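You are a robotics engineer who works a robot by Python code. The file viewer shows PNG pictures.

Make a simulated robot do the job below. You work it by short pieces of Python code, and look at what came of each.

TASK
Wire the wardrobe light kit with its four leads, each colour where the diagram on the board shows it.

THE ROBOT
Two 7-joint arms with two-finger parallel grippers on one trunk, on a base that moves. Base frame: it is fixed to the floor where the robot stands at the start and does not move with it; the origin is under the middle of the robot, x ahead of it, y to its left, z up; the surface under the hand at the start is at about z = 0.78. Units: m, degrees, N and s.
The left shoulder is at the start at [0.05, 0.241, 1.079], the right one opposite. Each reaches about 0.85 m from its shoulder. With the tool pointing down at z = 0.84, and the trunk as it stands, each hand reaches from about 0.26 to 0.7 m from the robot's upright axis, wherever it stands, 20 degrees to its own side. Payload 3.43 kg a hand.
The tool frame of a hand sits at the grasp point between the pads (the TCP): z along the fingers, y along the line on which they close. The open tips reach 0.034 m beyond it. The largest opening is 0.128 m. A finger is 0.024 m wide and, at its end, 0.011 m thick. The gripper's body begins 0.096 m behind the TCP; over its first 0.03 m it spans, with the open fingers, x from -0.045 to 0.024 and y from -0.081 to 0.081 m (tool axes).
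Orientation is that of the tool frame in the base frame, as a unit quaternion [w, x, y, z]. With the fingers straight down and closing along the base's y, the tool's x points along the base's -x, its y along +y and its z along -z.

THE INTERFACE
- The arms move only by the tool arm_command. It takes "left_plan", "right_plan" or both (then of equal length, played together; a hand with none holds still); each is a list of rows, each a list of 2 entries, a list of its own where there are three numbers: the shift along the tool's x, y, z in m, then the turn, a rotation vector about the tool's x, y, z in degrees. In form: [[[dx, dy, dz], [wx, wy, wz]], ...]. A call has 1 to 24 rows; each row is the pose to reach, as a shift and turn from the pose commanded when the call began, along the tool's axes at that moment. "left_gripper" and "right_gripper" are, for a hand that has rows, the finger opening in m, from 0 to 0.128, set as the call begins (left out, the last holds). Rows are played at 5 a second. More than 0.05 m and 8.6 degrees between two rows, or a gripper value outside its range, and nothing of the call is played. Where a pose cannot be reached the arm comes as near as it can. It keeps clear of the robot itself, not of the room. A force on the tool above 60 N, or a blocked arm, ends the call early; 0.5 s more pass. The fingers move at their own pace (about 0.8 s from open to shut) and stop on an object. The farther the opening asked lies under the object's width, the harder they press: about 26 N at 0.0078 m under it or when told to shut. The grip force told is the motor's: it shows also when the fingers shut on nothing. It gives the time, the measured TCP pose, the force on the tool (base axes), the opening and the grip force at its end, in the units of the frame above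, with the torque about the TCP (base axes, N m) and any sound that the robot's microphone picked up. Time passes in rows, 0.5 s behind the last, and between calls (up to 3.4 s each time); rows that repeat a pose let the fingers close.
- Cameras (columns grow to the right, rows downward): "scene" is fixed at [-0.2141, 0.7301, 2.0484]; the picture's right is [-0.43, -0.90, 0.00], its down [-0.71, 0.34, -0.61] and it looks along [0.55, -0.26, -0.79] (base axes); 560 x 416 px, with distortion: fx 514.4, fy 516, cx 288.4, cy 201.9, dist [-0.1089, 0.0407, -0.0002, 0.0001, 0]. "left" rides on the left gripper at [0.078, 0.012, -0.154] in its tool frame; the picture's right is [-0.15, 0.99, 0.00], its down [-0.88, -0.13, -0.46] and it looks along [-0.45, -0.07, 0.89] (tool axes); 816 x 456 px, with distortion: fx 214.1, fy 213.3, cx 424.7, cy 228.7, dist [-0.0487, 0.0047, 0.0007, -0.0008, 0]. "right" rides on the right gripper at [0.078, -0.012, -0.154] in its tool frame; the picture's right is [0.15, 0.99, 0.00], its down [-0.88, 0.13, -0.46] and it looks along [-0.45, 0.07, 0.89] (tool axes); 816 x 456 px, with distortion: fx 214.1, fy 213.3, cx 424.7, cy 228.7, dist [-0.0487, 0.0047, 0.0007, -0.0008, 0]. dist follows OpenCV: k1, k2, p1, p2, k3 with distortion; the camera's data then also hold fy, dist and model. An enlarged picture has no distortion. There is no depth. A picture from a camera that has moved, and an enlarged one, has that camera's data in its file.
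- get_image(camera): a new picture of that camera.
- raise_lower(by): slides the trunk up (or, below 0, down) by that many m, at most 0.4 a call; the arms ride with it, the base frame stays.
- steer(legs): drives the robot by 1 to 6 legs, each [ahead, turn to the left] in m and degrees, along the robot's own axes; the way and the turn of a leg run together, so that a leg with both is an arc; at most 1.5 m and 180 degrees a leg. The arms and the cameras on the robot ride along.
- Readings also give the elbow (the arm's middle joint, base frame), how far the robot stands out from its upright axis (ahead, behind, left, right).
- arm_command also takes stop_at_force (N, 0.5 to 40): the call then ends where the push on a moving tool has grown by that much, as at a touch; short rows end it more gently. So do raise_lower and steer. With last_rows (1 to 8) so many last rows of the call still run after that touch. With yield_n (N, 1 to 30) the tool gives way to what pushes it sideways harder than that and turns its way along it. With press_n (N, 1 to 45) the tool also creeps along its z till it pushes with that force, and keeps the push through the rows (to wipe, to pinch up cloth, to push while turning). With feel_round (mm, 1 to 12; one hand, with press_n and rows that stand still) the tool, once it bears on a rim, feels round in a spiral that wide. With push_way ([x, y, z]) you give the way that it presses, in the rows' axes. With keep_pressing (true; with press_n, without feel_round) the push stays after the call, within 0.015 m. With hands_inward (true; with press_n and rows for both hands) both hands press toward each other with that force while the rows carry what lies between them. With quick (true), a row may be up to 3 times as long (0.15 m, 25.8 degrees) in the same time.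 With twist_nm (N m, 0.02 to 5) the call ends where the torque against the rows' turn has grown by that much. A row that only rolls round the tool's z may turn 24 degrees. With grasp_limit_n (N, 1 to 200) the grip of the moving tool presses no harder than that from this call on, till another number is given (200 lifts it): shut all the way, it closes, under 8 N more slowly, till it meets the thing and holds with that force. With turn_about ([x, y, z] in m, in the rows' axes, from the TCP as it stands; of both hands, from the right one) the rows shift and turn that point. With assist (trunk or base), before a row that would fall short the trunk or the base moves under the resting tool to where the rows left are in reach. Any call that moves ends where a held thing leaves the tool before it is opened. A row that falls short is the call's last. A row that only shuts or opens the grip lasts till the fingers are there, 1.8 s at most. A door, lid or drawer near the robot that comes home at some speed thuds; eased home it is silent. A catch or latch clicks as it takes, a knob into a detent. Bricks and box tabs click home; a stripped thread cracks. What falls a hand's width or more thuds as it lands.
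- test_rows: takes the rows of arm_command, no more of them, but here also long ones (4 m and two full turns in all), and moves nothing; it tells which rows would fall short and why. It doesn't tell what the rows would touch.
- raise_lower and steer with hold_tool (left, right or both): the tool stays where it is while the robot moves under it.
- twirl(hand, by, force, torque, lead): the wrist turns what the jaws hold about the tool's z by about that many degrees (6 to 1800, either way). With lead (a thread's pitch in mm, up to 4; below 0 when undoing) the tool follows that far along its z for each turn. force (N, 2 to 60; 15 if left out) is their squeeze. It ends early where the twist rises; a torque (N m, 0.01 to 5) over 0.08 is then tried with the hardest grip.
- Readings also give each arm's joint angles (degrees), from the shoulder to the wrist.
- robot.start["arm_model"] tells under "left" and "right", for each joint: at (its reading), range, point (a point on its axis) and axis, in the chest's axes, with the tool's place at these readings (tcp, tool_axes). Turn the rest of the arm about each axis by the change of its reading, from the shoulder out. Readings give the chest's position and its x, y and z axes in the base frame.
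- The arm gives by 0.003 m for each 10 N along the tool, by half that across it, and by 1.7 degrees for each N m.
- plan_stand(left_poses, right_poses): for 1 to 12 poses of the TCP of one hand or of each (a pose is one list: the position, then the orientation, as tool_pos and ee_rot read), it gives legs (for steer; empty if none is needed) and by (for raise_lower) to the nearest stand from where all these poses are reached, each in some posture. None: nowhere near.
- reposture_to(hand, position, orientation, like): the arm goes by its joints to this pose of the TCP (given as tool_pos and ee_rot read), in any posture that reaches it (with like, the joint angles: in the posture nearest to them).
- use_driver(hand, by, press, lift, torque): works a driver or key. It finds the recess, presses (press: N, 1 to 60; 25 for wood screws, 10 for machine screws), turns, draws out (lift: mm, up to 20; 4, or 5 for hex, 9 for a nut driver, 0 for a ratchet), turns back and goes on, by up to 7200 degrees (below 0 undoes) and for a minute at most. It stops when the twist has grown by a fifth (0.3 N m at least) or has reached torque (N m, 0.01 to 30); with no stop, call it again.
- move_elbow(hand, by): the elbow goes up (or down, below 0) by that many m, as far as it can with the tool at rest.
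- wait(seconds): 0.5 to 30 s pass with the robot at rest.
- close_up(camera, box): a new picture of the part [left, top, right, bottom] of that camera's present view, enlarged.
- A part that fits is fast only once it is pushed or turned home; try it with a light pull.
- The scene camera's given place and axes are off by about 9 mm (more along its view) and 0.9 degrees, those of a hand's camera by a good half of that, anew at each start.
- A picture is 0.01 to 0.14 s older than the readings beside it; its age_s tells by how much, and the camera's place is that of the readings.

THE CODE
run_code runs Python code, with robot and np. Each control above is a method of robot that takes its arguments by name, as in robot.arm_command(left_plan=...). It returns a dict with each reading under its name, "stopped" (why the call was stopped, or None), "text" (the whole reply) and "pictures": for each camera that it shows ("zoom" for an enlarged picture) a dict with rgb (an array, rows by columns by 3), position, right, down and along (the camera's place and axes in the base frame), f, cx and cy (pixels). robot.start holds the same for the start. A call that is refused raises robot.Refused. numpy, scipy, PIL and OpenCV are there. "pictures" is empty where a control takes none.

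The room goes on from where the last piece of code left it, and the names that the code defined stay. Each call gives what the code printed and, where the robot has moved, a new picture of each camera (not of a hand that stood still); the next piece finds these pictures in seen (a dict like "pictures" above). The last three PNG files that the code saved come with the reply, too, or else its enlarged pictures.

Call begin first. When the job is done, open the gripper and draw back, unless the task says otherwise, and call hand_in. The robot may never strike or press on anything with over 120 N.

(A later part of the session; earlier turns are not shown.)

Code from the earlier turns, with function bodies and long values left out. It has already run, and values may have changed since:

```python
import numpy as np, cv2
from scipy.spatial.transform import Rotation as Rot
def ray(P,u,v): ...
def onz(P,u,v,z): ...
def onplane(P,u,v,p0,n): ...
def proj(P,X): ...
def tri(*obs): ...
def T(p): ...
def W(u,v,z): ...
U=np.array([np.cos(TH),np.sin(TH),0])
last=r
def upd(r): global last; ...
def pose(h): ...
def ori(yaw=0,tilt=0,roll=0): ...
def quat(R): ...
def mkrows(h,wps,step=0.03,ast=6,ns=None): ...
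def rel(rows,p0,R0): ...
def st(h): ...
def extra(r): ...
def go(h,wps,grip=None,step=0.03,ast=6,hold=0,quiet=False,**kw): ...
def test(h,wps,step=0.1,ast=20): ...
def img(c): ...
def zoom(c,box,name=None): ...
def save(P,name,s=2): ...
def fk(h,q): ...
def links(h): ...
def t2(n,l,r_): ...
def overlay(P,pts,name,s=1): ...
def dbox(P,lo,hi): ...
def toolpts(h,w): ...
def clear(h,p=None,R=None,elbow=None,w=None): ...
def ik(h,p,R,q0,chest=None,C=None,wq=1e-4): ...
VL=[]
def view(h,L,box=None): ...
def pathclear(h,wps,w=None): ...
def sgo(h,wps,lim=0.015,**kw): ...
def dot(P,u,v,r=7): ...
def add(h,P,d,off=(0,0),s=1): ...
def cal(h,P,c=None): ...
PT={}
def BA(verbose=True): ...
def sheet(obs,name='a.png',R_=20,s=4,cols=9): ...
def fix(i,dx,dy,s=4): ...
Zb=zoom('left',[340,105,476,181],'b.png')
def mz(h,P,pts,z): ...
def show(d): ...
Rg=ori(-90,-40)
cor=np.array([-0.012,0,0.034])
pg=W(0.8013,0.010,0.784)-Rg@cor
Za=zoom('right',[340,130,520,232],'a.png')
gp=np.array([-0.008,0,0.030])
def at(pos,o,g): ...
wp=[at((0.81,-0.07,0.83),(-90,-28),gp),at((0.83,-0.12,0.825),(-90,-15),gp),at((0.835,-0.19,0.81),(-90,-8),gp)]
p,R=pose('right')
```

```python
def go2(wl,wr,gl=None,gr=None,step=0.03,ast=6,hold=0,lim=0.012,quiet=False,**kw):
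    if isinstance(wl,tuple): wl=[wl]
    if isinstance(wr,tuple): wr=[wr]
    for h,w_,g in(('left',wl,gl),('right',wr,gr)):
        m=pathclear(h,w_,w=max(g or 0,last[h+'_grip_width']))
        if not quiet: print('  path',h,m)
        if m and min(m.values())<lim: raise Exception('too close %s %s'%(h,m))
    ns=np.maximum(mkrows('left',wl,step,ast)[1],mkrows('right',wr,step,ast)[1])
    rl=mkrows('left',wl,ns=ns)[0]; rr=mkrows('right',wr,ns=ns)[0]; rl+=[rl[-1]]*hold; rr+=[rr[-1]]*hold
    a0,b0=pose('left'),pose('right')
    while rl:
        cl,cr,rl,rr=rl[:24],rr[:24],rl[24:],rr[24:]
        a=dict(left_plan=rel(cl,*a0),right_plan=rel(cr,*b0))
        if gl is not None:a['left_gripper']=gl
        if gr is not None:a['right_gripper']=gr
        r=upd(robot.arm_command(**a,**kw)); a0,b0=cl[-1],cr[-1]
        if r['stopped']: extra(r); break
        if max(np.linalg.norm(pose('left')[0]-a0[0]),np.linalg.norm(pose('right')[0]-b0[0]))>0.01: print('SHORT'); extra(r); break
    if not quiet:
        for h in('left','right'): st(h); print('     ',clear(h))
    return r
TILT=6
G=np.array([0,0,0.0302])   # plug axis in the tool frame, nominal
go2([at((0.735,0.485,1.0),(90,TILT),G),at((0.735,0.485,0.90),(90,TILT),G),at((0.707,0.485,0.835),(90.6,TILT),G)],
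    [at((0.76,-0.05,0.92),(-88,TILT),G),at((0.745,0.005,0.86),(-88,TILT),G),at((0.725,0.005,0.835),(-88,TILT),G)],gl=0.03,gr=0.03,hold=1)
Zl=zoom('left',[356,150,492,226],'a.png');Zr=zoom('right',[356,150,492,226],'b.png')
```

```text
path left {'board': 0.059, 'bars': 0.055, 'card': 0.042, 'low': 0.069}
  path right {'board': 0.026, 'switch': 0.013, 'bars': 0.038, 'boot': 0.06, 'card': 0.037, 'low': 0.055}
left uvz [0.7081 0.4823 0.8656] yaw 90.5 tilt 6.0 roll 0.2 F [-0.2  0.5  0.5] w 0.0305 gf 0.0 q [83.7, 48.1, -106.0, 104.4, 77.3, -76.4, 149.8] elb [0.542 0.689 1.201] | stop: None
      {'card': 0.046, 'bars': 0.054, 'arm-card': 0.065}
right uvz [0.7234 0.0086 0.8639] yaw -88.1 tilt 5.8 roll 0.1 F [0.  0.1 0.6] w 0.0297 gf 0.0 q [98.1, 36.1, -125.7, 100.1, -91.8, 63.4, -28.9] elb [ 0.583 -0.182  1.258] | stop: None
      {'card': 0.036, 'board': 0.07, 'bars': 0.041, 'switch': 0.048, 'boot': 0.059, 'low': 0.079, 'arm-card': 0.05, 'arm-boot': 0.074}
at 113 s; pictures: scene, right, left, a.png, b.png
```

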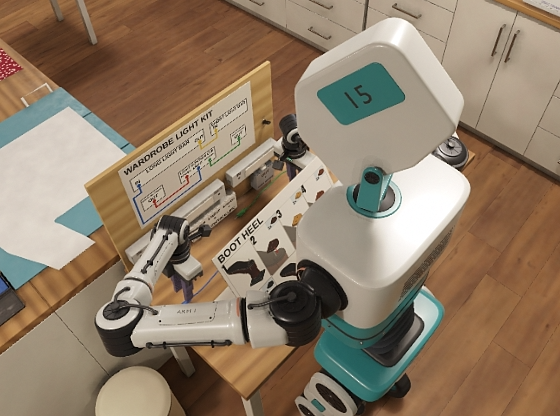

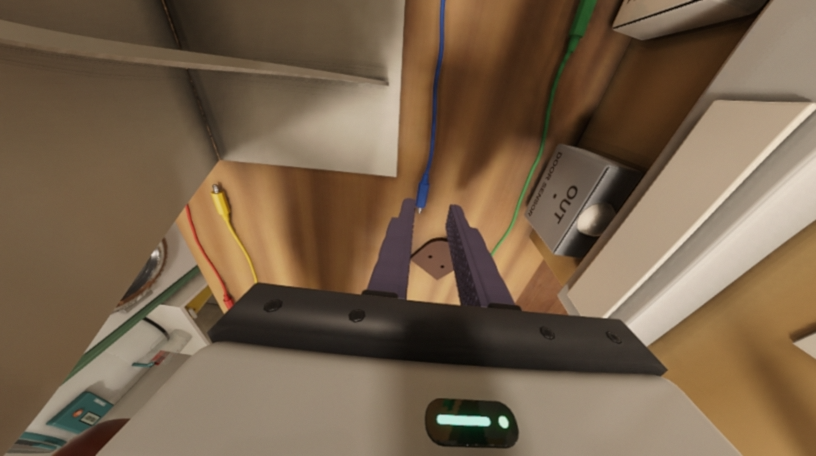

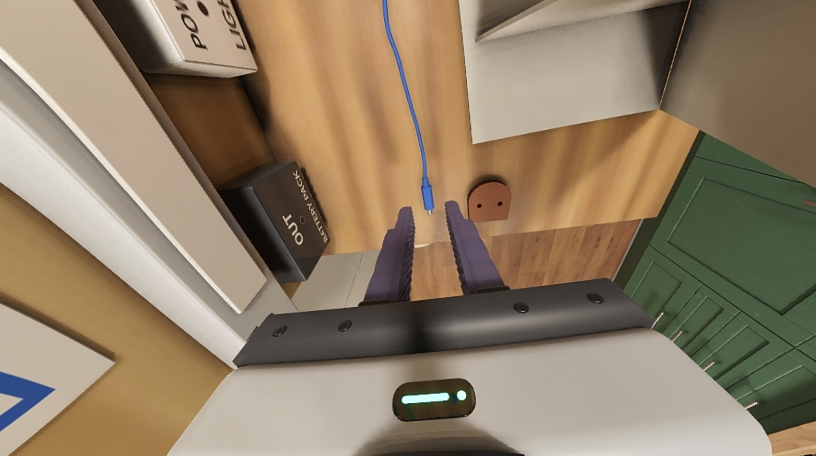

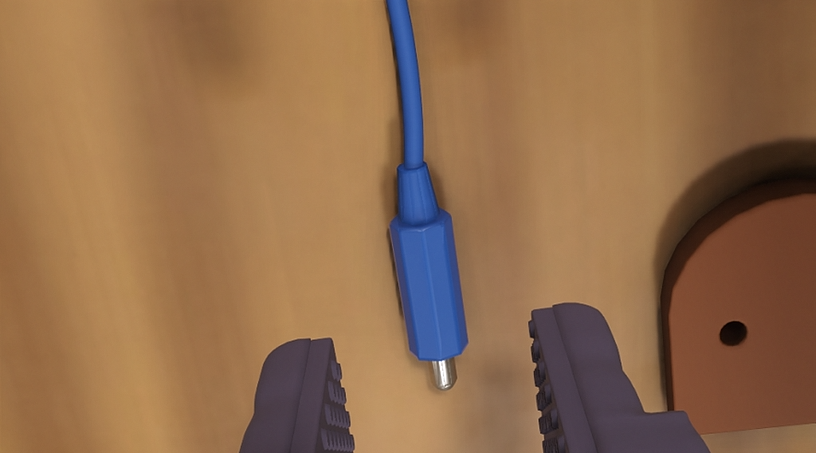

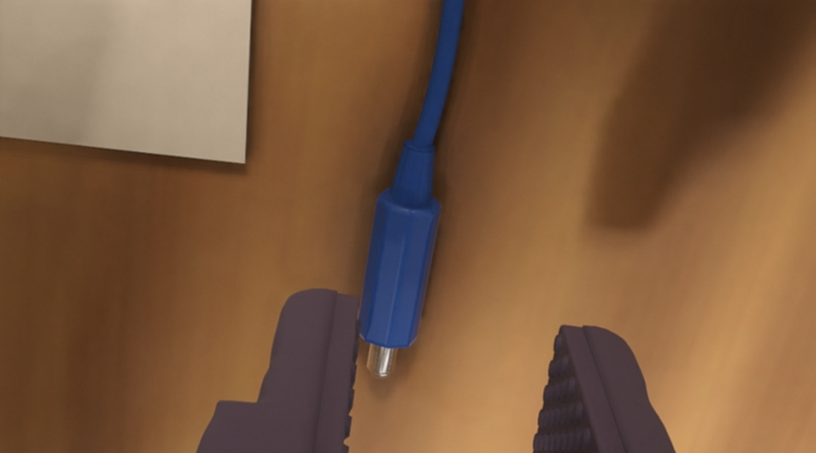

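```python
print(T(tri((cal('left',Zl),446,387),(cal('left',Zb),600,436),(cal('left',VL[1][1]),382,113))[0]))
show(mz('left',Zl,dict(tip=(446,388),front=(439,347),back=(421,222),boot=(412,168)),0.788))
show(mz('right',Zr,dict(tip=(381,376),front=(388,335),back=(408,203),boot=(420,146)),0.788))
def fine(h,p,R,n=2,tol=0.0006,**kw):
    # close the last error by measured pose
    go(h,[(p,R)],step=0.012,hold=1,quiet=True,**kw)
    for i in range(n):
        pm,Rm=pose(h)
        if last['stopped'] or (np.linalg.norm(pm-p)<tol and np.degrees(np.linalg.norm(Rot.from_matrix(Rm.T@R).as_rotvec()))<0.4): break
        go(h,[(p,R)],hold=1,quiet=True)
def tipz(h):
    p,R=pose(h); return min((p+R@np.array([x,0,0.034]))[2] for x in(-.012,.012))
```

```text
[0.7072 0.5092 0.791 ]
   tip [0.707  0.5106 0.788 ]
   front [0.7073 0.5011 0.788 ]
   back [0.7075 0.4743 0.788 ]
   boot [0.7078 0.4636 0.788 ]
   tip [ 0.7185 -0.0195  0.788 ]
   front [ 0.7183 -0.0104  0.788 ]
   back [0.7173 0.0165 0.788 ]
   boot [0.7175 0.0273 0.788 ]
at 113 s; pictures: none, as the robot has not moved
```

```python
def pick(h,uv,yaw,tilt=TILT,zt=0.781,w=0.024,lim=0.012):
    R=ori(yaw,tilt); lowc=np.array([0.012 if tilt>=0 else -0.012,0,0.034])
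    def P_(z):   # lowest corner at height z, pad centre over uv
        p=W(uv[0],uv[1],0)-R@G; p[2]=z-(R@lowc)[2]; return p
    m=pathclear(h,[(P_(zt+0.02),R),(P_(zt),R)],w); print(m)
    assert not m or min(m.values())>lim
    go(h,[(P_(zt+0.02),R)],grip=w,step=0.012,quiet=True)
    fine(h,P_(zt+0.009),R); print(clear(h))
    go(h,[(P_(zt-0.005),R)],step=0.001,stop_at_force=2.5,quiet=True)
    z0=tipz(h); print('touch z',round(z0,4), 'F',T(last[h+'_contact_force']))
    p,_=pose(h)
    fine(h,P_(z0+0.0012),R)
    go(h,[(None,None)],grip=0.0,hold=4,quiet=True); st(h); print('tipz',tipz(h),clear(h))
pick('left',(0.7074,0.484),90.4)
GL=pose('left'); Zl=zoom('left',[356,170,492,246],'a.png')
pick('right',(0.7177,0.0065),-88.2)
GR=pose('right'); Zr=zoom('right',[356,170,492,246],'b.png')
```

```text
{'card': 0.051, 'bars': 0.052, 'low': 0.07}
{'card': 0.057, 'bars': 0.05, 'low': 0.073, 'arm-card': 0.047}
  >> left joints allow a turn about the tool's z of: [320.0, -20.0]
  >> stopped in row 14 (left hand): the force on the tool changed by as much as was asked; the commanded pose now lies on the row's line, as far along as the tool got
touch z 0.7803 F [-0.4517 -0.8977  0.3   ]
left uvz [0.7089 0.4812 0.817 ] yaw 90.5 tilt 6.4 roll -0.1 F [ 0.2 -0.3 -1.3] w 0.0106 gf 25.8 q [77.6, 45.4, -106.9, 99.4, 72.6, -72.0, 150.0] elb [0.548 0.679 1.174] | stop: None
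tipz 0.7818706624290097 {'card': 0.055, 'bars': 0.051, 'low': 0.069, 'arm-card': 0.044}
{'card': 0.035, 'board': 0.072, 'bars': 0.04, 'switch': 0.053, 'boot': 0.058, 'low': 0.063}
{'card': 0.037, 'board': 0.075, 'bars': 0.041, 'switch': 0.074, 'boot': 0.058, 'low': 0.067, 'arm-card': 0.024, 'arm-boot': 0.042}
  >> right joints allow a turn about the tool's z of: [200.0, -140.0]
  >> stopped in row 12 (right hand): the force on the tool changed by as much as was asked; the commanded pose now lies on the row's line, as far along as the tool got
touch z 0.7805 F [ 0.431  -0.2725  0.8   ]
right uvz [0.7173 0.0105 0.8164] yaw -88.1 tilt 6.4 roll -0.1 F [ 0.2 -0.3 -0.3] w 0.0105 gf 26.1 q [90.7, 34.8, -124.4, 97.1, -97.5, 62.0, -26.8] elb [ 0.586 -0.174  1.222] | stop: None
tipz 0.7812711327629721 {'card': 0.035, 'board': 0.076, 'bars': 0.042, 'switch': 0.078, 'boot': 0.06, 'low': 0.063, 'arm-card': 0.019, 'arm-boot': 0.038}
at 134 s; pictures: scene, right, left, a.png, b.png
```

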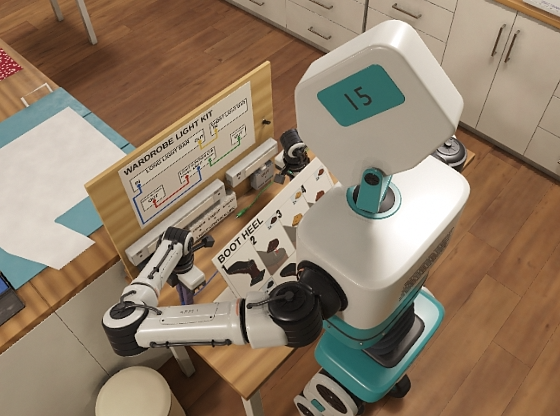

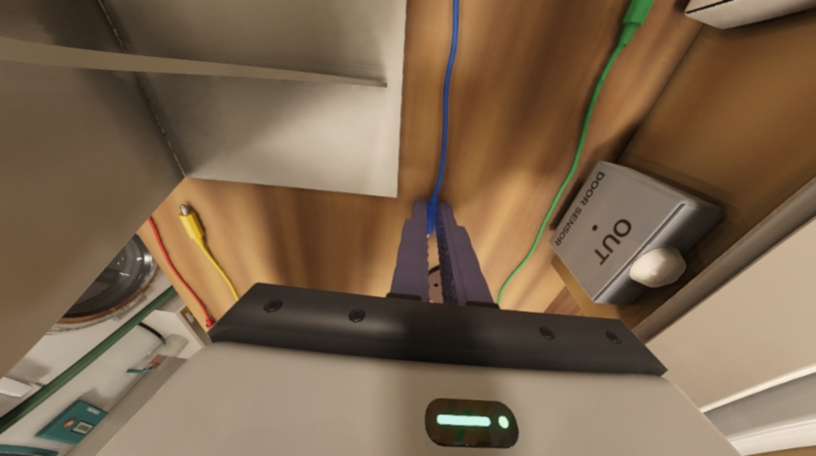

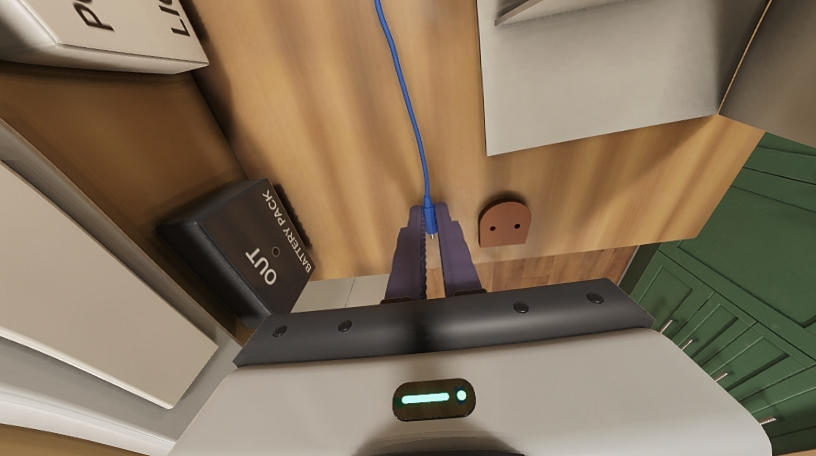

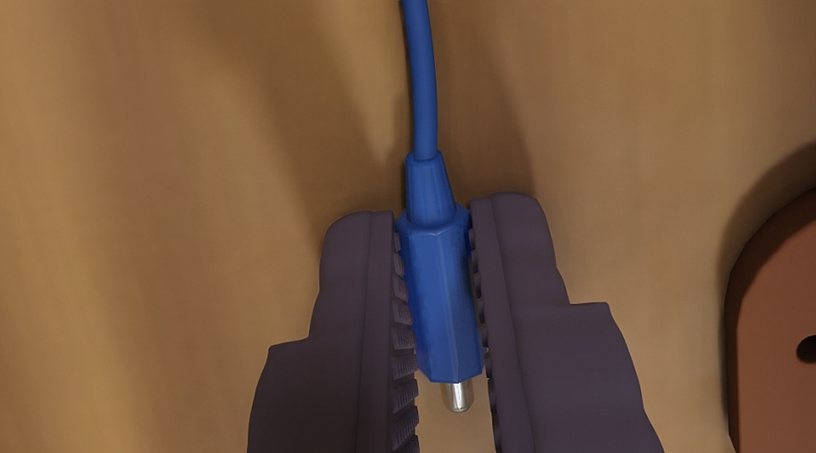

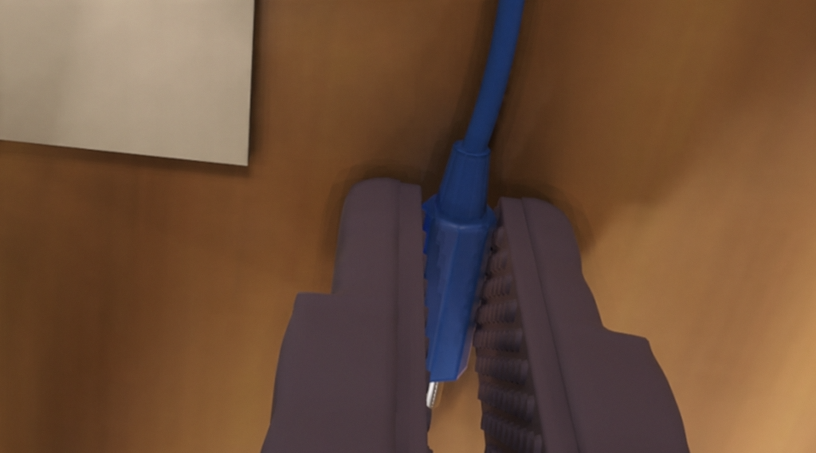

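```python
# pin tip and axis in the tool frames, from the grasp
def plugframe(h,Gp,tip_uvz,yaw):
    p,R=Gp; t=R.T@(W(*tip_uvz)-p); t[1]=0
    a=R.T@W(np.cos(np.radians(yaw)),np.sin(np.radians(yaw)),0); a[1]=0
    return t,a/np.linalg.norm(a)
tl=mz('left',Zl,dict(t=(458,409)),0.786)['t']; tr=mz('right',Zr,dict(t=(428,408)),0.786)['t']; print(tl,tr)
PIN={'left':plugframe('left',GL,tl,90.5),'right':plugframe('right',GR,tr,-88.1)}; print(PIN)
go2([at((0.715,0.485,0.82),(90,TILT),G),at((0.73,0.49,0.87),(75,TILT),G)],
    [at((0.735,0.025,0.82),(-88,TILT),G),at((0.745,0.11,0.87),(-75,TILT),G)],step=0.015,ast=5)
go2([at((0.755,0.50,0.91),(35,TILT),G),at((0.775,0.51,0.915),(0,TILT),G)],
    [at((0.765,0.20,0.91),(-35,TILT),G),at((0.785,0.25,0.915),(0,TILT),G)],step=0.015,ast=5,hold=1)
```

```text
[0.7086 0.5113 0.786 ] [ 0.7205 -0.0206  0.786 ]
{'left': (array([-0.0264,  0.    ,  0.0342]), array([-0.9937,  0.    ,  0.1119])), 'right': (array([-0.0276,  0.    ,  0.0337]), array([-0.9937,  0.    ,  0.1119]))}
  path left {'card': 0.05, 'bars': 0.044, 'low': 0.073, 'board': 0.063}
  path right {'card': 0.037, 'board': 0.048, 'bars': 0.025, 'switch': 0.04, 'boot': 0.064, 'low': 0.065}
left uvz [0.7299 0.4876 0.898 ] yaw 74.8 tilt 6.2 roll 0.0 F [ 0.1 -0.6 -0.3] w 0.0106 gf 25.6 q [85.9, 48.8, -102.9, 103.0, 78.9, -79.1, 131.3] elb [0.543 0.69  1.212] | stop: None
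      {'card': 0.05, 'board': 0.063, 'bars': 0.061}
right uvz [0.7441 0.1119 0.9007] yaw -75.4 tilt 6.1 roll -0.1 F [-0.2 -0.3 -0.6] w 0.0105 gf 25.7 q [95.8, 21.8, -115.6, 92.1, -88.7, 71.5, -35.4] elb [ 0.618 -0.111  1.253] | stop: None
      {'card': 0.037, 'board': 0.048, 'bars': 0.058, 'low': 0.066}
  path left {'card': 0.039, 'board': 0.053, 'bars': 0.039, 'low': 0.062}
  path right {'card': 0.037, 'board': 0.043, 'bars': 0.029, 'low': 0.055}
left uvz [0.7712 0.5094 0.9469] yaw -0.0 tilt 5.7 roll -0.1 F [ 1.  -0.6 -0.6] w 0.0106 gf 26.2 q [90.3, 53.5, -99.5, 98.7, 84.6, -76.7, 46.4] elb [0.526 0.706 1.229] | stop: None
      {'board': 0.054, 'bars': 0.04, 'low': 0.063}
right uvz [0.7815 0.2498 0.9451] yaw 0.4 tilt 5.9 roll 0.3 F [-1.   0.6  0.4] w 0.0105 gf 26.0 q [94.4, 4.1, -106.3, 74.7, -87.0, 73.4, -110.1] elb [ 0.634 -0.012  1.253] | stop: None
      {'card': 0.051, 'board': 0.043, 'bars': 0.029, 'low': 0.055}
at 141 s; pictures: scene, right, left
```

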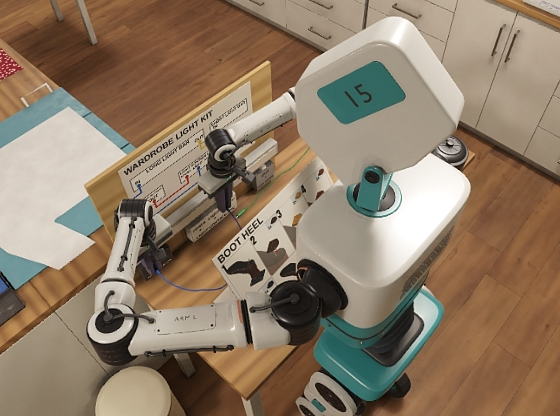

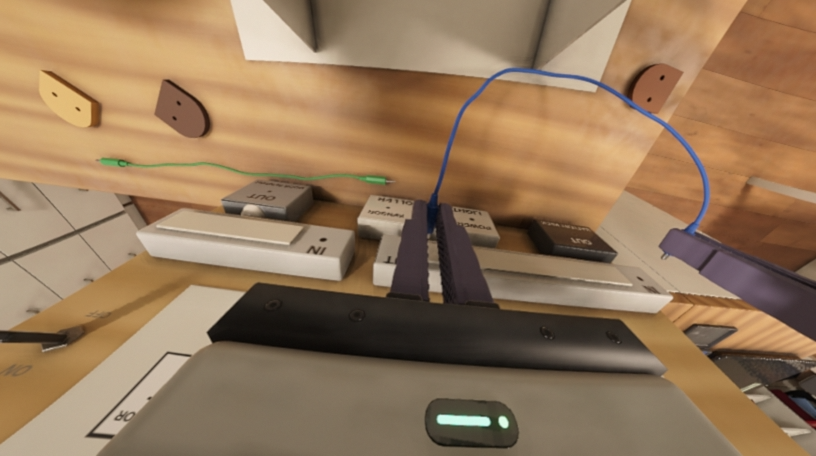

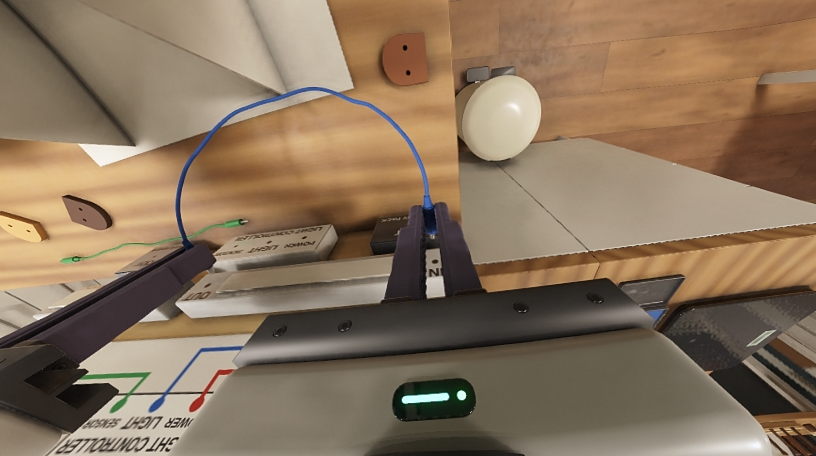

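```python
SOCK={k:T(PT[k]) for k in ['bat','longIN','POWER','LIGHT','SENSOR','longOUT','shortIN']}
def inspose(h,uvz,yaw=0.0):
    t,a=PIN[h]; tilt=np.degrees(np.arcsin(a[2])); R=ori(yaw,tilt); return W(*uvz)-R@t,R
def pin(h):
    p,R=pose(h); return T(p+R@PIN[h][0])
def zat(c,X,name=None,w=136,dy=0):
    P=cal(c,img(c)); u,v=proj(P,X)[0]; hh=w*456/816; v+=dy
    u=np.clip(u,w/2,816-w/2); v=np.clip(v,hh/2,456-hh/2)
    return zoom(c,[u-w/2,v-hh/2,u+w/2,v+hh/2],name)
s=SOCK['longIN']
fine('left',*inspose('left',s+[-0.007,0,-0.001])); print(pin('left'),s,clear('left'))
Zl=zat('left',W(*s),'a.png'); Zr=zat('right',W(*s),'b.png')
print(proj(cal('left',Zl),[W(*pin('left')),W(*s)]),proj(cal('right',Zr),[W(*pin('left')),W(*s)]))
```

```text
[0.8254 0.5093 0.9151] [0.8315 0.5093 0.9159] {'board': 0.031, 'bars': 0.015, 'low': 0.049}
[[403.4852 197.6167]
 [407.9614 228.2003]] [[410.2592 200.7567]
 [392.5482 222.8164]]
at 143 s; pictures: scene, left, a.png, b.png
```

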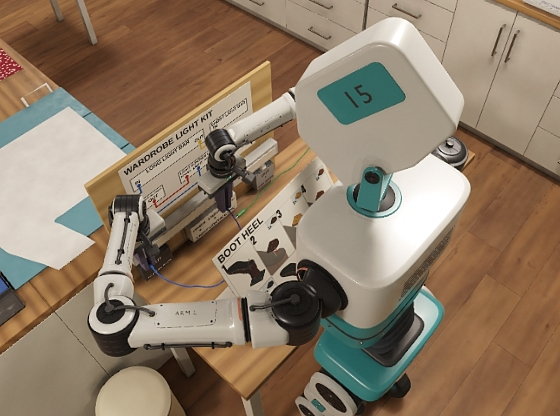

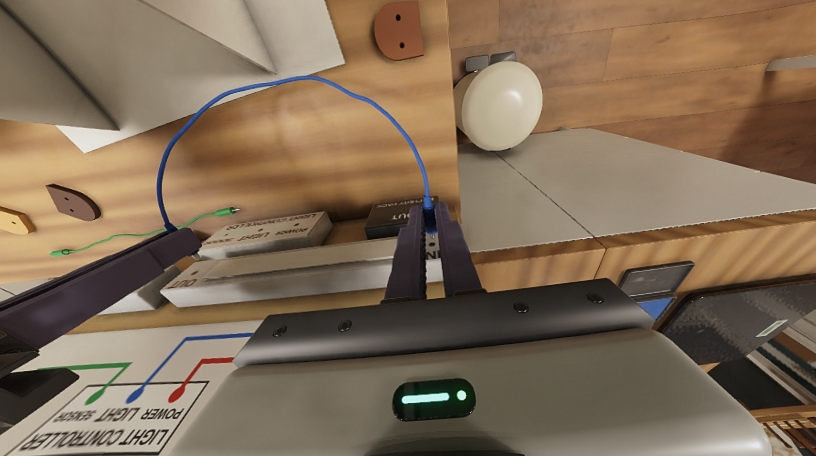

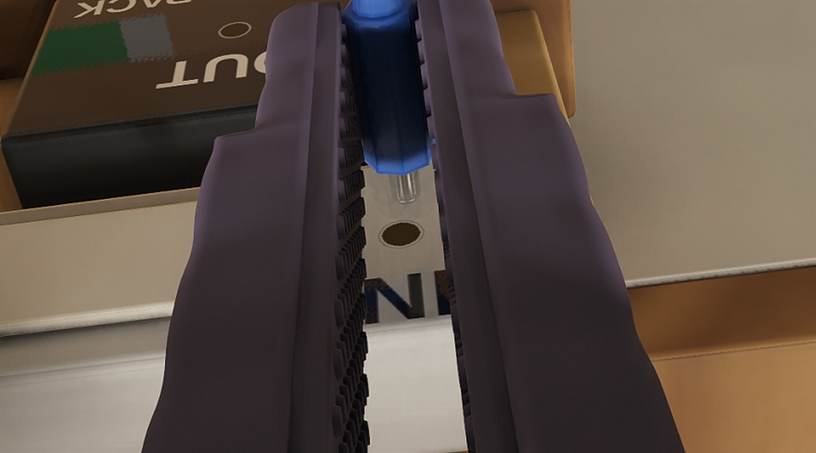

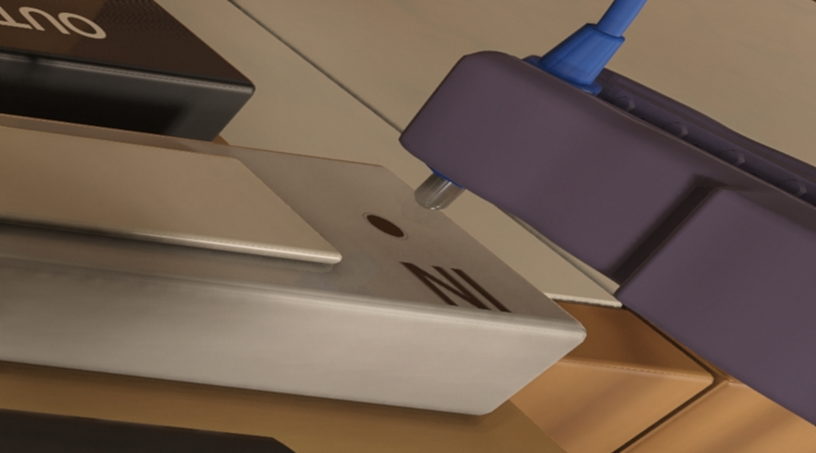

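```python
def offs(Zl,Zr,tl,sl,tr,sr):
    a,e1=tri((cal('left',Zl),*tl),(cal('right',Zr),*tr)); b,e2=tri((cal('left',Zl),*sl),(cal('right',Zr),*sr))
    print('tip',T(a),e1,'sock',T(b),e2,'sock-tip',T(b-a)); return T(b-a)
d=offs(Zl,Zr,(407,198),(402,234),(426,203),(385,226))
a,e=tri((cal('left',Zl),378,5),(cal('right',Zr),575,62)); print('back',T(a),e)
```

```text
tip [0.824  0.51   0.9171] [0.0001, 0.0001] sock [0.8325 0.5081 0.916 ] [0.0, 0.0] sock-tip [ 0.0085 -0.0019 -0.0011]
back [0.7858 0.5102 0.9173] [0.001, 0.001]
at 143 s; pictures: none, as the robot has not moved
```

```python
def rmove(h,d,n=None,hold=1,**kw):
    p,R=pose(h); d=np.array(d,float); n=n or max(1,int(np.ceil(np.linalg.norm(d)/0.004)))
    rows=[[(R.T@W(*(d*k/n))).tolist(),[0,0,0]] for k in range(1,n+1)]; rows+=[rows[-1]]*hold
    r=upd(robot.arm_command(**{h+'_plan':rows},**kw))
    if r['stopped'] or 'sound' in r['text'] or 'heard' in r['text'] or 'click' in r['text'] or kw.get('press_n'): extra(r)
    print(h,'pin',pin(h),'F',T(r[h+'_contact_force']).round(1),'Tq',T(r[h+'_torque']).round(2),'w',r[h+'_grip_width']); return r
rmove('left',[0.005,-0.0019,-0.0011])
Zl=zat('left',W(*s),'a.png'); Zr=zat('right',W(*s),'b.png')
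```

```text
left pin [0.8311 0.5075 0.9155] F [ 0.1 -0.3  0.4] Tq [-0.01  0.03  0.04] w 0.0106
at 143 s; pictures: scene, left, a.png, b.png
```

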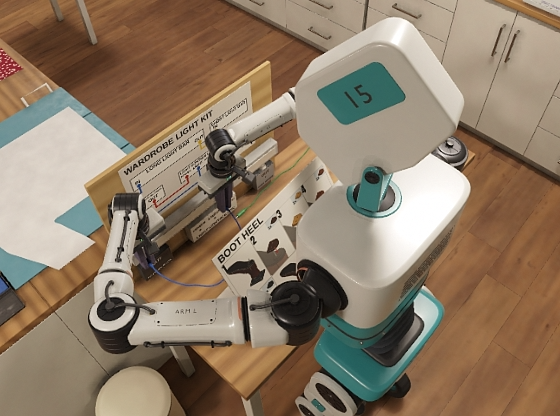

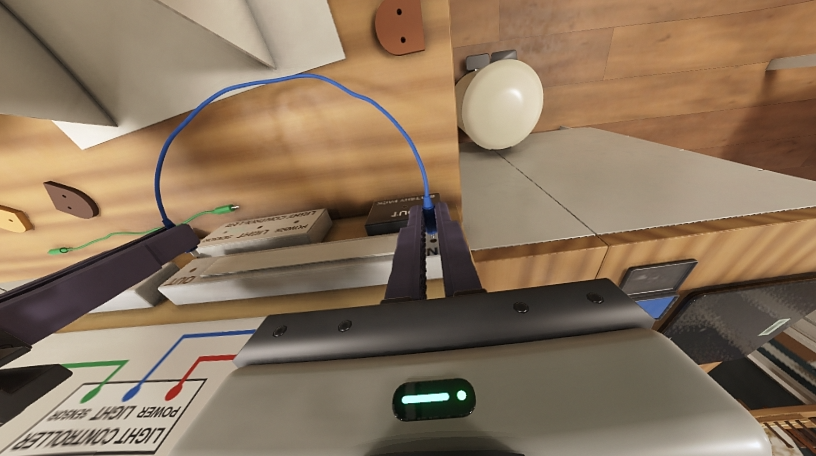

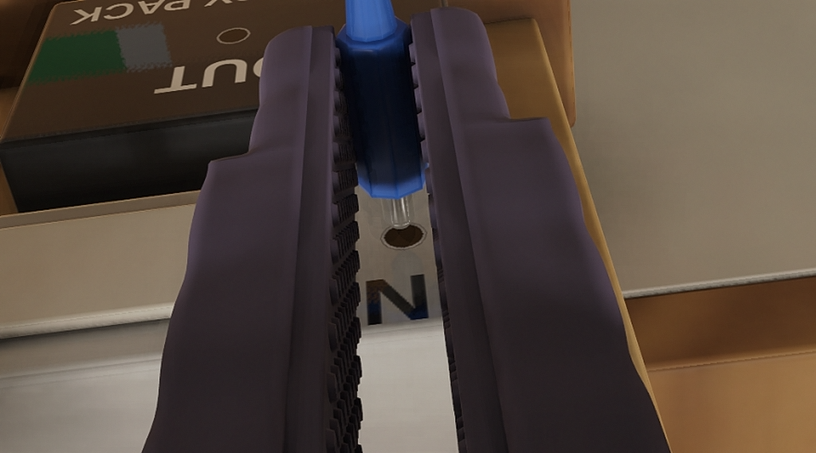

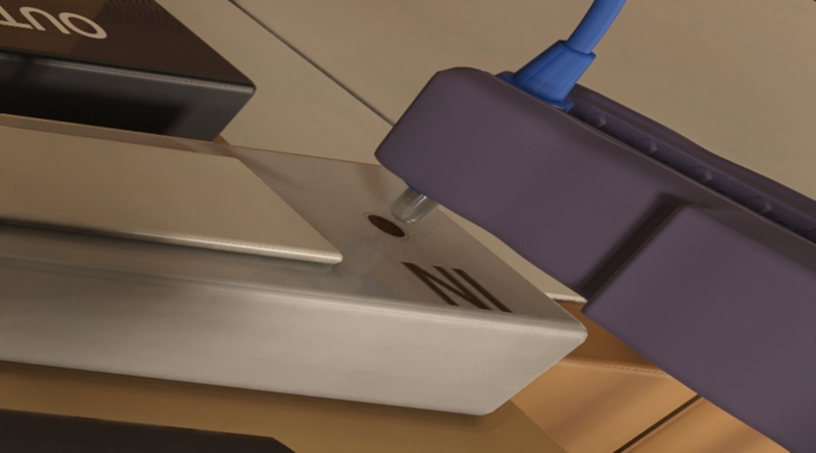

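```python
d=offs(Zl,Zr,(402,223),(404,237),(402,218),(387,225))
rmove('left',[0,np.clip(d[1],-.001,.001),np.clip(d[2],-.001,.001)])
r=rmove('left',[0.017,0,0],n=17,stop_at_force=12); print(r['text'])
Zl=zat('left',W(*s),'a.png'); Zr=zat('right',W(*s),'b.png')
```

```text
tip [0.8291 0.508  0.9173] [0.0003, 0.0003] sock [0.8325 0.5079 0.9164] [0.0004, 0.0004] sock-tip [ 0.0034 -0.0001 -0.0009]
left pin [0.8301 0.5074 0.9146] F [ 0.4 -0.1 -1. ] Tq [0.   0.01 0.01] w 0.0106
  >> left joints allow a turn about the tool's z of: [210.0, -130.0]
  >> stopped in row 17 (left hand): the force on the tool changed by as much as was asked; the commanded pose now lies on the row's line, as far along as the tool got
left pin [0.8419 0.5087 0.913 ] F [2.  1.  1.9] Tq [ 0.03 -0.13 -0.01] w 0.0106
t: 147.6
left_tool_pos: [0.5758, 0.7659, 0.9442]
left_ee_rot: [0.052, -0.18, 0.982, 0.011]
left_contact_force: [1.5, 1.7, 1.9]
left_torque: [0.07, -0.11, -0.01]
left_grip_width: 0.0106
left_finger_force: 26.0
left_joint angles: [90.2, 47.7, -99.6, 88.2, 86.2, -76.0, 41.1]
left_elbow: [0.2687, 0.8362, 1.2268]
right_tool_pos: [0.6405, 0.5132, 0.9455]
right_ee_rot: [0.05, -0.185, 0.981, 0.012]
right_contact_force: [0.1, -0.9, -0.3]
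right_torque: [0.02, -0.02, -0.03]
right_grip_width: 0.0105
right_finger_force: 26.1
right_joint angles: [94.6, 4.1, -106.2, 74.7, -86.9, 73.6, -110.1]
right_elbow: [0.5965, 0.2139, 1.2512]
left joints allow a turn about the tool's z of: [210.0, -130.0]
trunk travel left (down, up): [-0.402, -0.001]
robot x, y, heading: [0.1737, 0.3125, 20.8]
stands out: [0.571, 0.28, 0.523, 0.31]
chest position: [0.1737, 0.3121, 1.2314]
chest axes: [[0.9343, 0.3565, 0.0], [-0.3565, 0.9343, 0.0], [0.0, 0.0, 1.0]]
stopped in row 17 (left hand): the force on the tool changed by as much as was asked; the commanded pose now lies on the row's line, as far along as the tool got
at 148 s; pictures: scene, left, a.png, b.png
```

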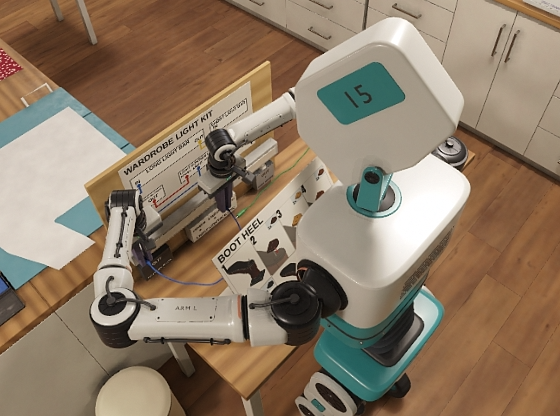

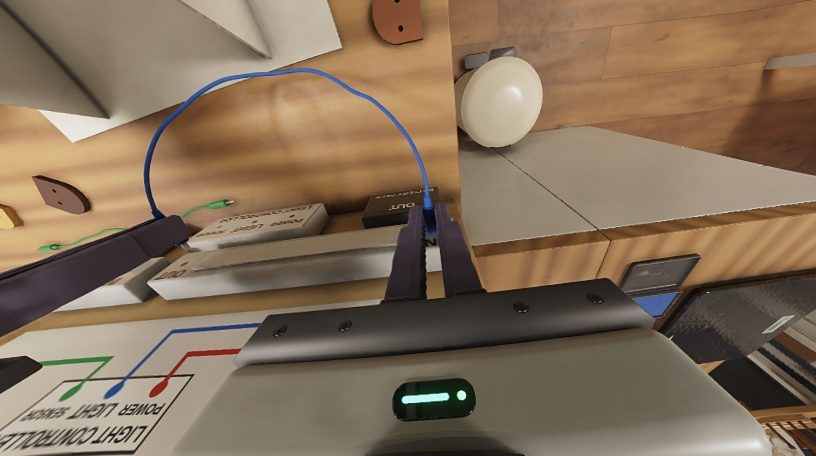

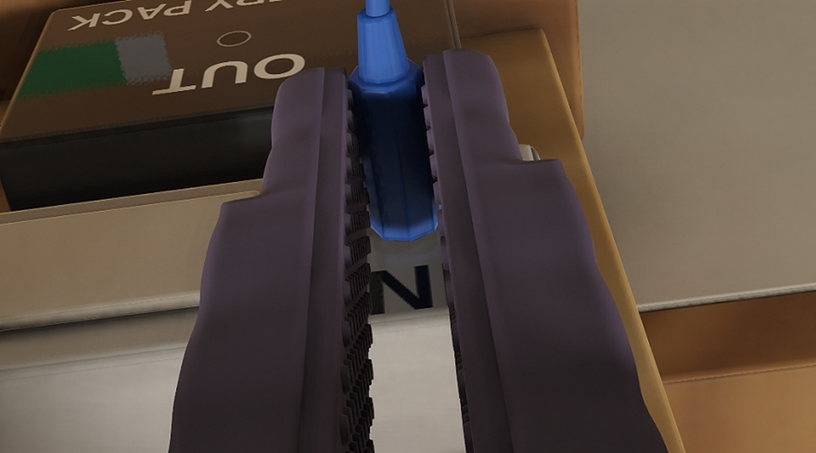

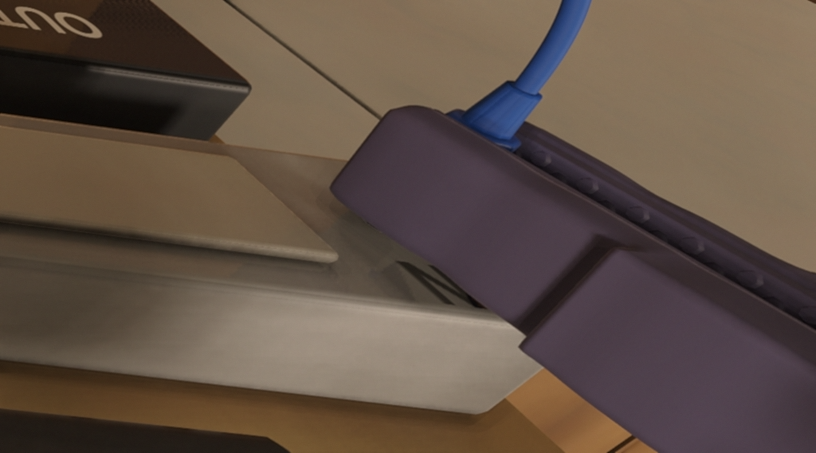

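```python
def home(h,fmax=14,stepm=0.001,n=8):
    for i in range(n):
        r=rmove(h,[stepm,0,0],hold=2)
        if -T(r[h+'_contact_force'])[0]>fmax: break
    return r
home('left')
Zl=zat('left',W(*s),'a.png')
```

```text
left pin [0.842  0.5086 0.913 ] F [ 0.3 -0.1  3.2] Tq [ 0.03 -0.07  0.02] w 0.0106
left pin [0.842  0.5085 0.913 ] F [-3.7  1.3  4.5] Tq [ 0.03 -0.06  0.02] w 0.0106
left pin [0.842  0.5086 0.913 ] F [-5.4  0.9  5.5] Tq [ 0.06  0.03 -0.01] w 0.0106
left pin [0.8421 0.5087 0.913 ] F [-6.2  0.7  5.8] Tq [0.03 0.07 0.02] w 0.0106
left pin [0.8421 0.5086 0.9131] F [-8.7  0.3  5.7] Tq [ 0.04  0.1  -0.01] w 0.0106
  >> left joints allow a turn about the tool's z of: [210.0, -130.0]
  >> heard: snap
left pin [0.8425 0.5079 0.9144] F [-8.2  0.3  5.3] Tq [0.04 0.1  0.01] w 0.0106
left pin [0.8428 0.5079 0.9144] F [-9.6 -0.1  5.5] Tq [-0.01  0.11 -0.03] w 0.0106
left pin [0.8428 0.5079 0.9143] F [-10.7   1.    4.6] Tq [-0.    0.19 -0.01] w 0.0106
at 153 s; pictures: scene, a.png
```

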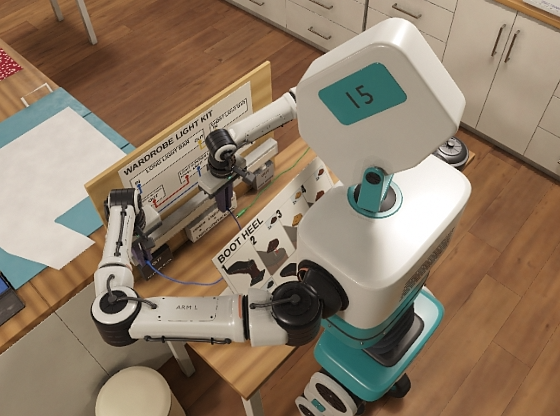

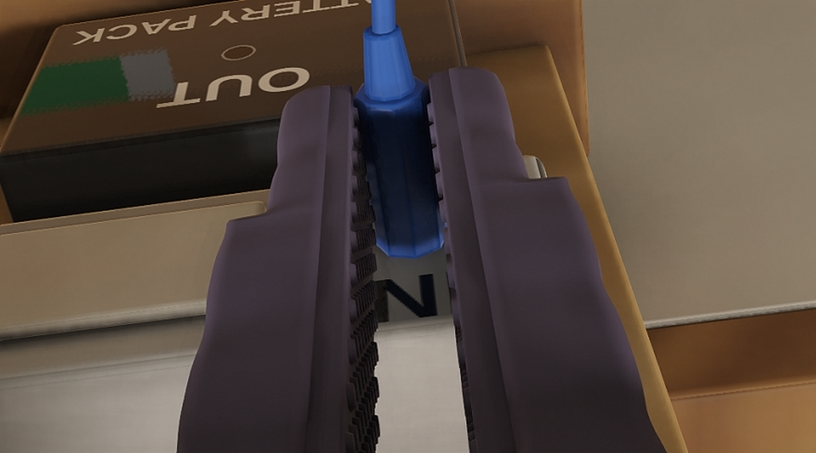

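```python
def relax(h,target=0.0,n=8):
    for i in range(n):
        F=T(last[h+'_contact_force'])-np.array([target,0,0])
        if np.abs(F).max()<1.3: break
        rmove(h,np.clip(F*np.array([0.00045,0.0002,0.0002]),-0.003,0.003),hold=3)
relax('left'); a=pin('left')
relax('left',3.5); print('moved',pin('left')-a)
relax('left')
```

```text
left pin [0.8428 0.5078 0.9144] F [-6.   0.3  3.4] Tq [-0.04  0.08  0.02] w 0.0106
left pin [0.8427 0.5078 0.9143] F [ 0.9 -0.  -1.6] Tq [0.01 0.01 0.03] w 0.0106
left pin [0.8428 0.5077 0.9144] F [-0.8 -0.6 -2.1] Tq [-0.03  0.06  0.03] w 0.0106
left pin [0.8428 0.5077 0.9144] F [-0.3 -0.3 -2.3] Tq [-0.03  0.06 -0.01] w 0.0106
left pin [0.8427 0.5078 0.9143] F [-0.3  0.1 -0.5] Tq [-0.   -0.01  0.  ] w 0.0106
left pin [0.8427 0.5078 0.9145] F [2.7 0.1 0.2] Tq [-0.01 -0.05  0.01] w 0.0106
moved [ 0.     -0.      0.0001]
left pin [0.8427 0.5077 0.9145] F [ 3.2  0.4 -0.1] Tq [ 0.03 -0.01 -0.03] w 0.0106
left pin [0.8428 0.5078 0.9145] F [0.5 0.1 1. ] Tq [-0.01  0.01  0.01] w 0.0106
at 161 s; pictures: scene
```

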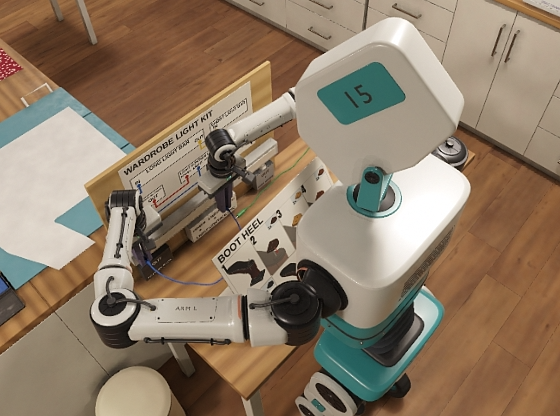

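```python
def release(h,w=0.024,up=0.045):
    go(h,[(None,None)],grip=w,hold=2,quiet=True)
    p,R=pose(h); go(h,[(p-up*R[:,2]+W(-0.004,0,0),R)],step=0.01,quiet=True); st(h)
release('left')
sgo('left',[at((0.775,0.47,0.965),(0,TILT),G)],quiet=True)
s=SOCK['LIGHT']
sgo('right',[inspose('right',s+[-0.016,0,0.04])],step=0.015,lim=0.008,quiet=True)
sgo('right',[inspose('right',s+[-0.016,0,0.0])],step=0.015,lim=0.008,quiet=True)
fine('right',*inspose('right',s+[-0.007,0,-0.002])); st('right'); print(pin('right'),s,clear('right'))
Zl=zat('left',W(*s),'a.png'); Zr=zat('right',W(*s),'b.png')
```

```text
left uvz [0.8047 0.5082 0.9892] yaw -0.3 tilt 6.5 roll 0.2 F [0.4 0.3 1.1] w 0.0245 gf 0.0 q [93.9, 49.6, -96.7, 91.4, 87.9, -81.4, 41.9] elb [0.543 0.69  1.247] | stop: None
   path {'board': 0.027, 'bars': 0.019} now {'board': 0.053, 'bars': 0.044}
   path {'card': 0.03, 'board': 0.043, 'bars': 0.028, 'low': 0.031} now {'card': 0.029, 'board': 0.044, 'bars': 0.032, 'low': 0.032}
   path {'card': 0.028, 'board': 0.043, 'bars': 0.022, 'low': 0.031} now {'card': 0.038, 'board': 0.042, 'bars': 0.021, 'low': 0.031, 'arm-card': 0.069}
right uvz [0.7918 0.2579 0.8604] yaw -0.2 tilt 6.4 roll 0.1 F [-0.6  0.   0.4] w 0.0105 gf 26.5 q [85.2, -0.8, -110.6, 65.0, -92.0, 66.9, -111.6] elb [0.634 0.009 1.199] | stop: None
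[0.823  0.2578 0.83  ] [0.8302 0.2582 0.8317] {'card': 0.045, 'board': 0.034, 'bars': 0.019, 'low': 0.022, 'arm-card': 0.069}
at 168 s; pictures: scene, right, left, a.png, b.png
```

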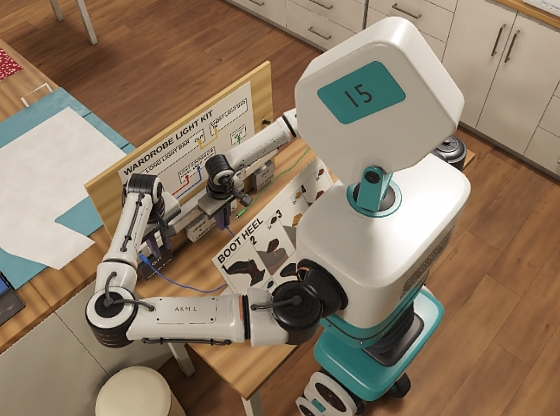

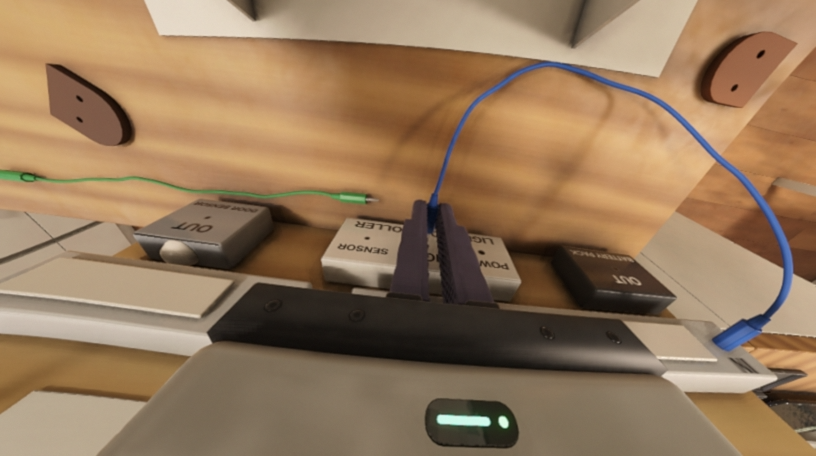

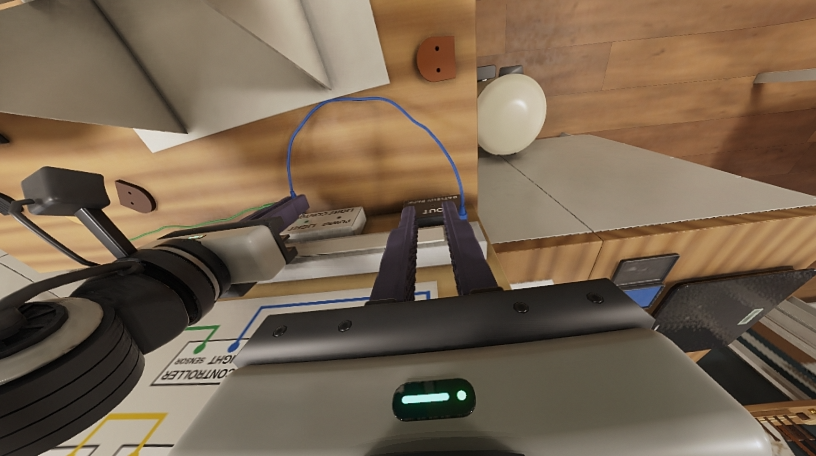

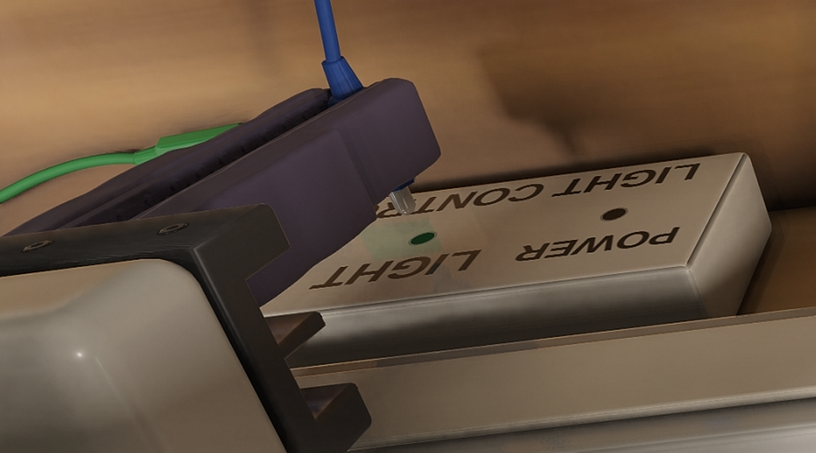

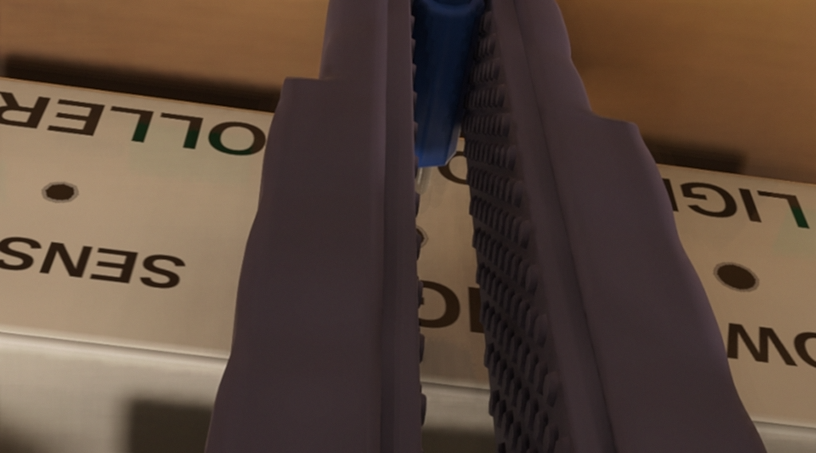

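```python
Q=cal('right',Zr); a=onplane(Q,60,191,W(.8302,0,0),U); b=onplane(Q,737,277,W(.8302,0,0),U); print(T(a),T(b)); m=proj(Q,(a+b)/2)[0]; print(m, proj(Q,W(*pin('right'))))
d=offs(Zl,Zr,(408,211),(422,238),(413,195),m)
save(dict(rgb=Zr['rgb'][120:280,340:500]),'a.png',5);save(dict(rgb=Zl['rgb'][140:300,340:500]),'b.png',5)
```

```text
[0.8302 0.2002 0.8338] [0.8302 0.3149 0.8341]
[404.7318 234.8203] [[412.8938 187.0193]]
tip [0.8227 0.258  0.8319] [0.0005, 0.0005] sock [0.8319 0.2579 0.8314] [0.0002, 0.0002] sock-tip [ 0.0092 -0.0001 -0.0005]
at 168 s; pictures: a.png, b.png
```

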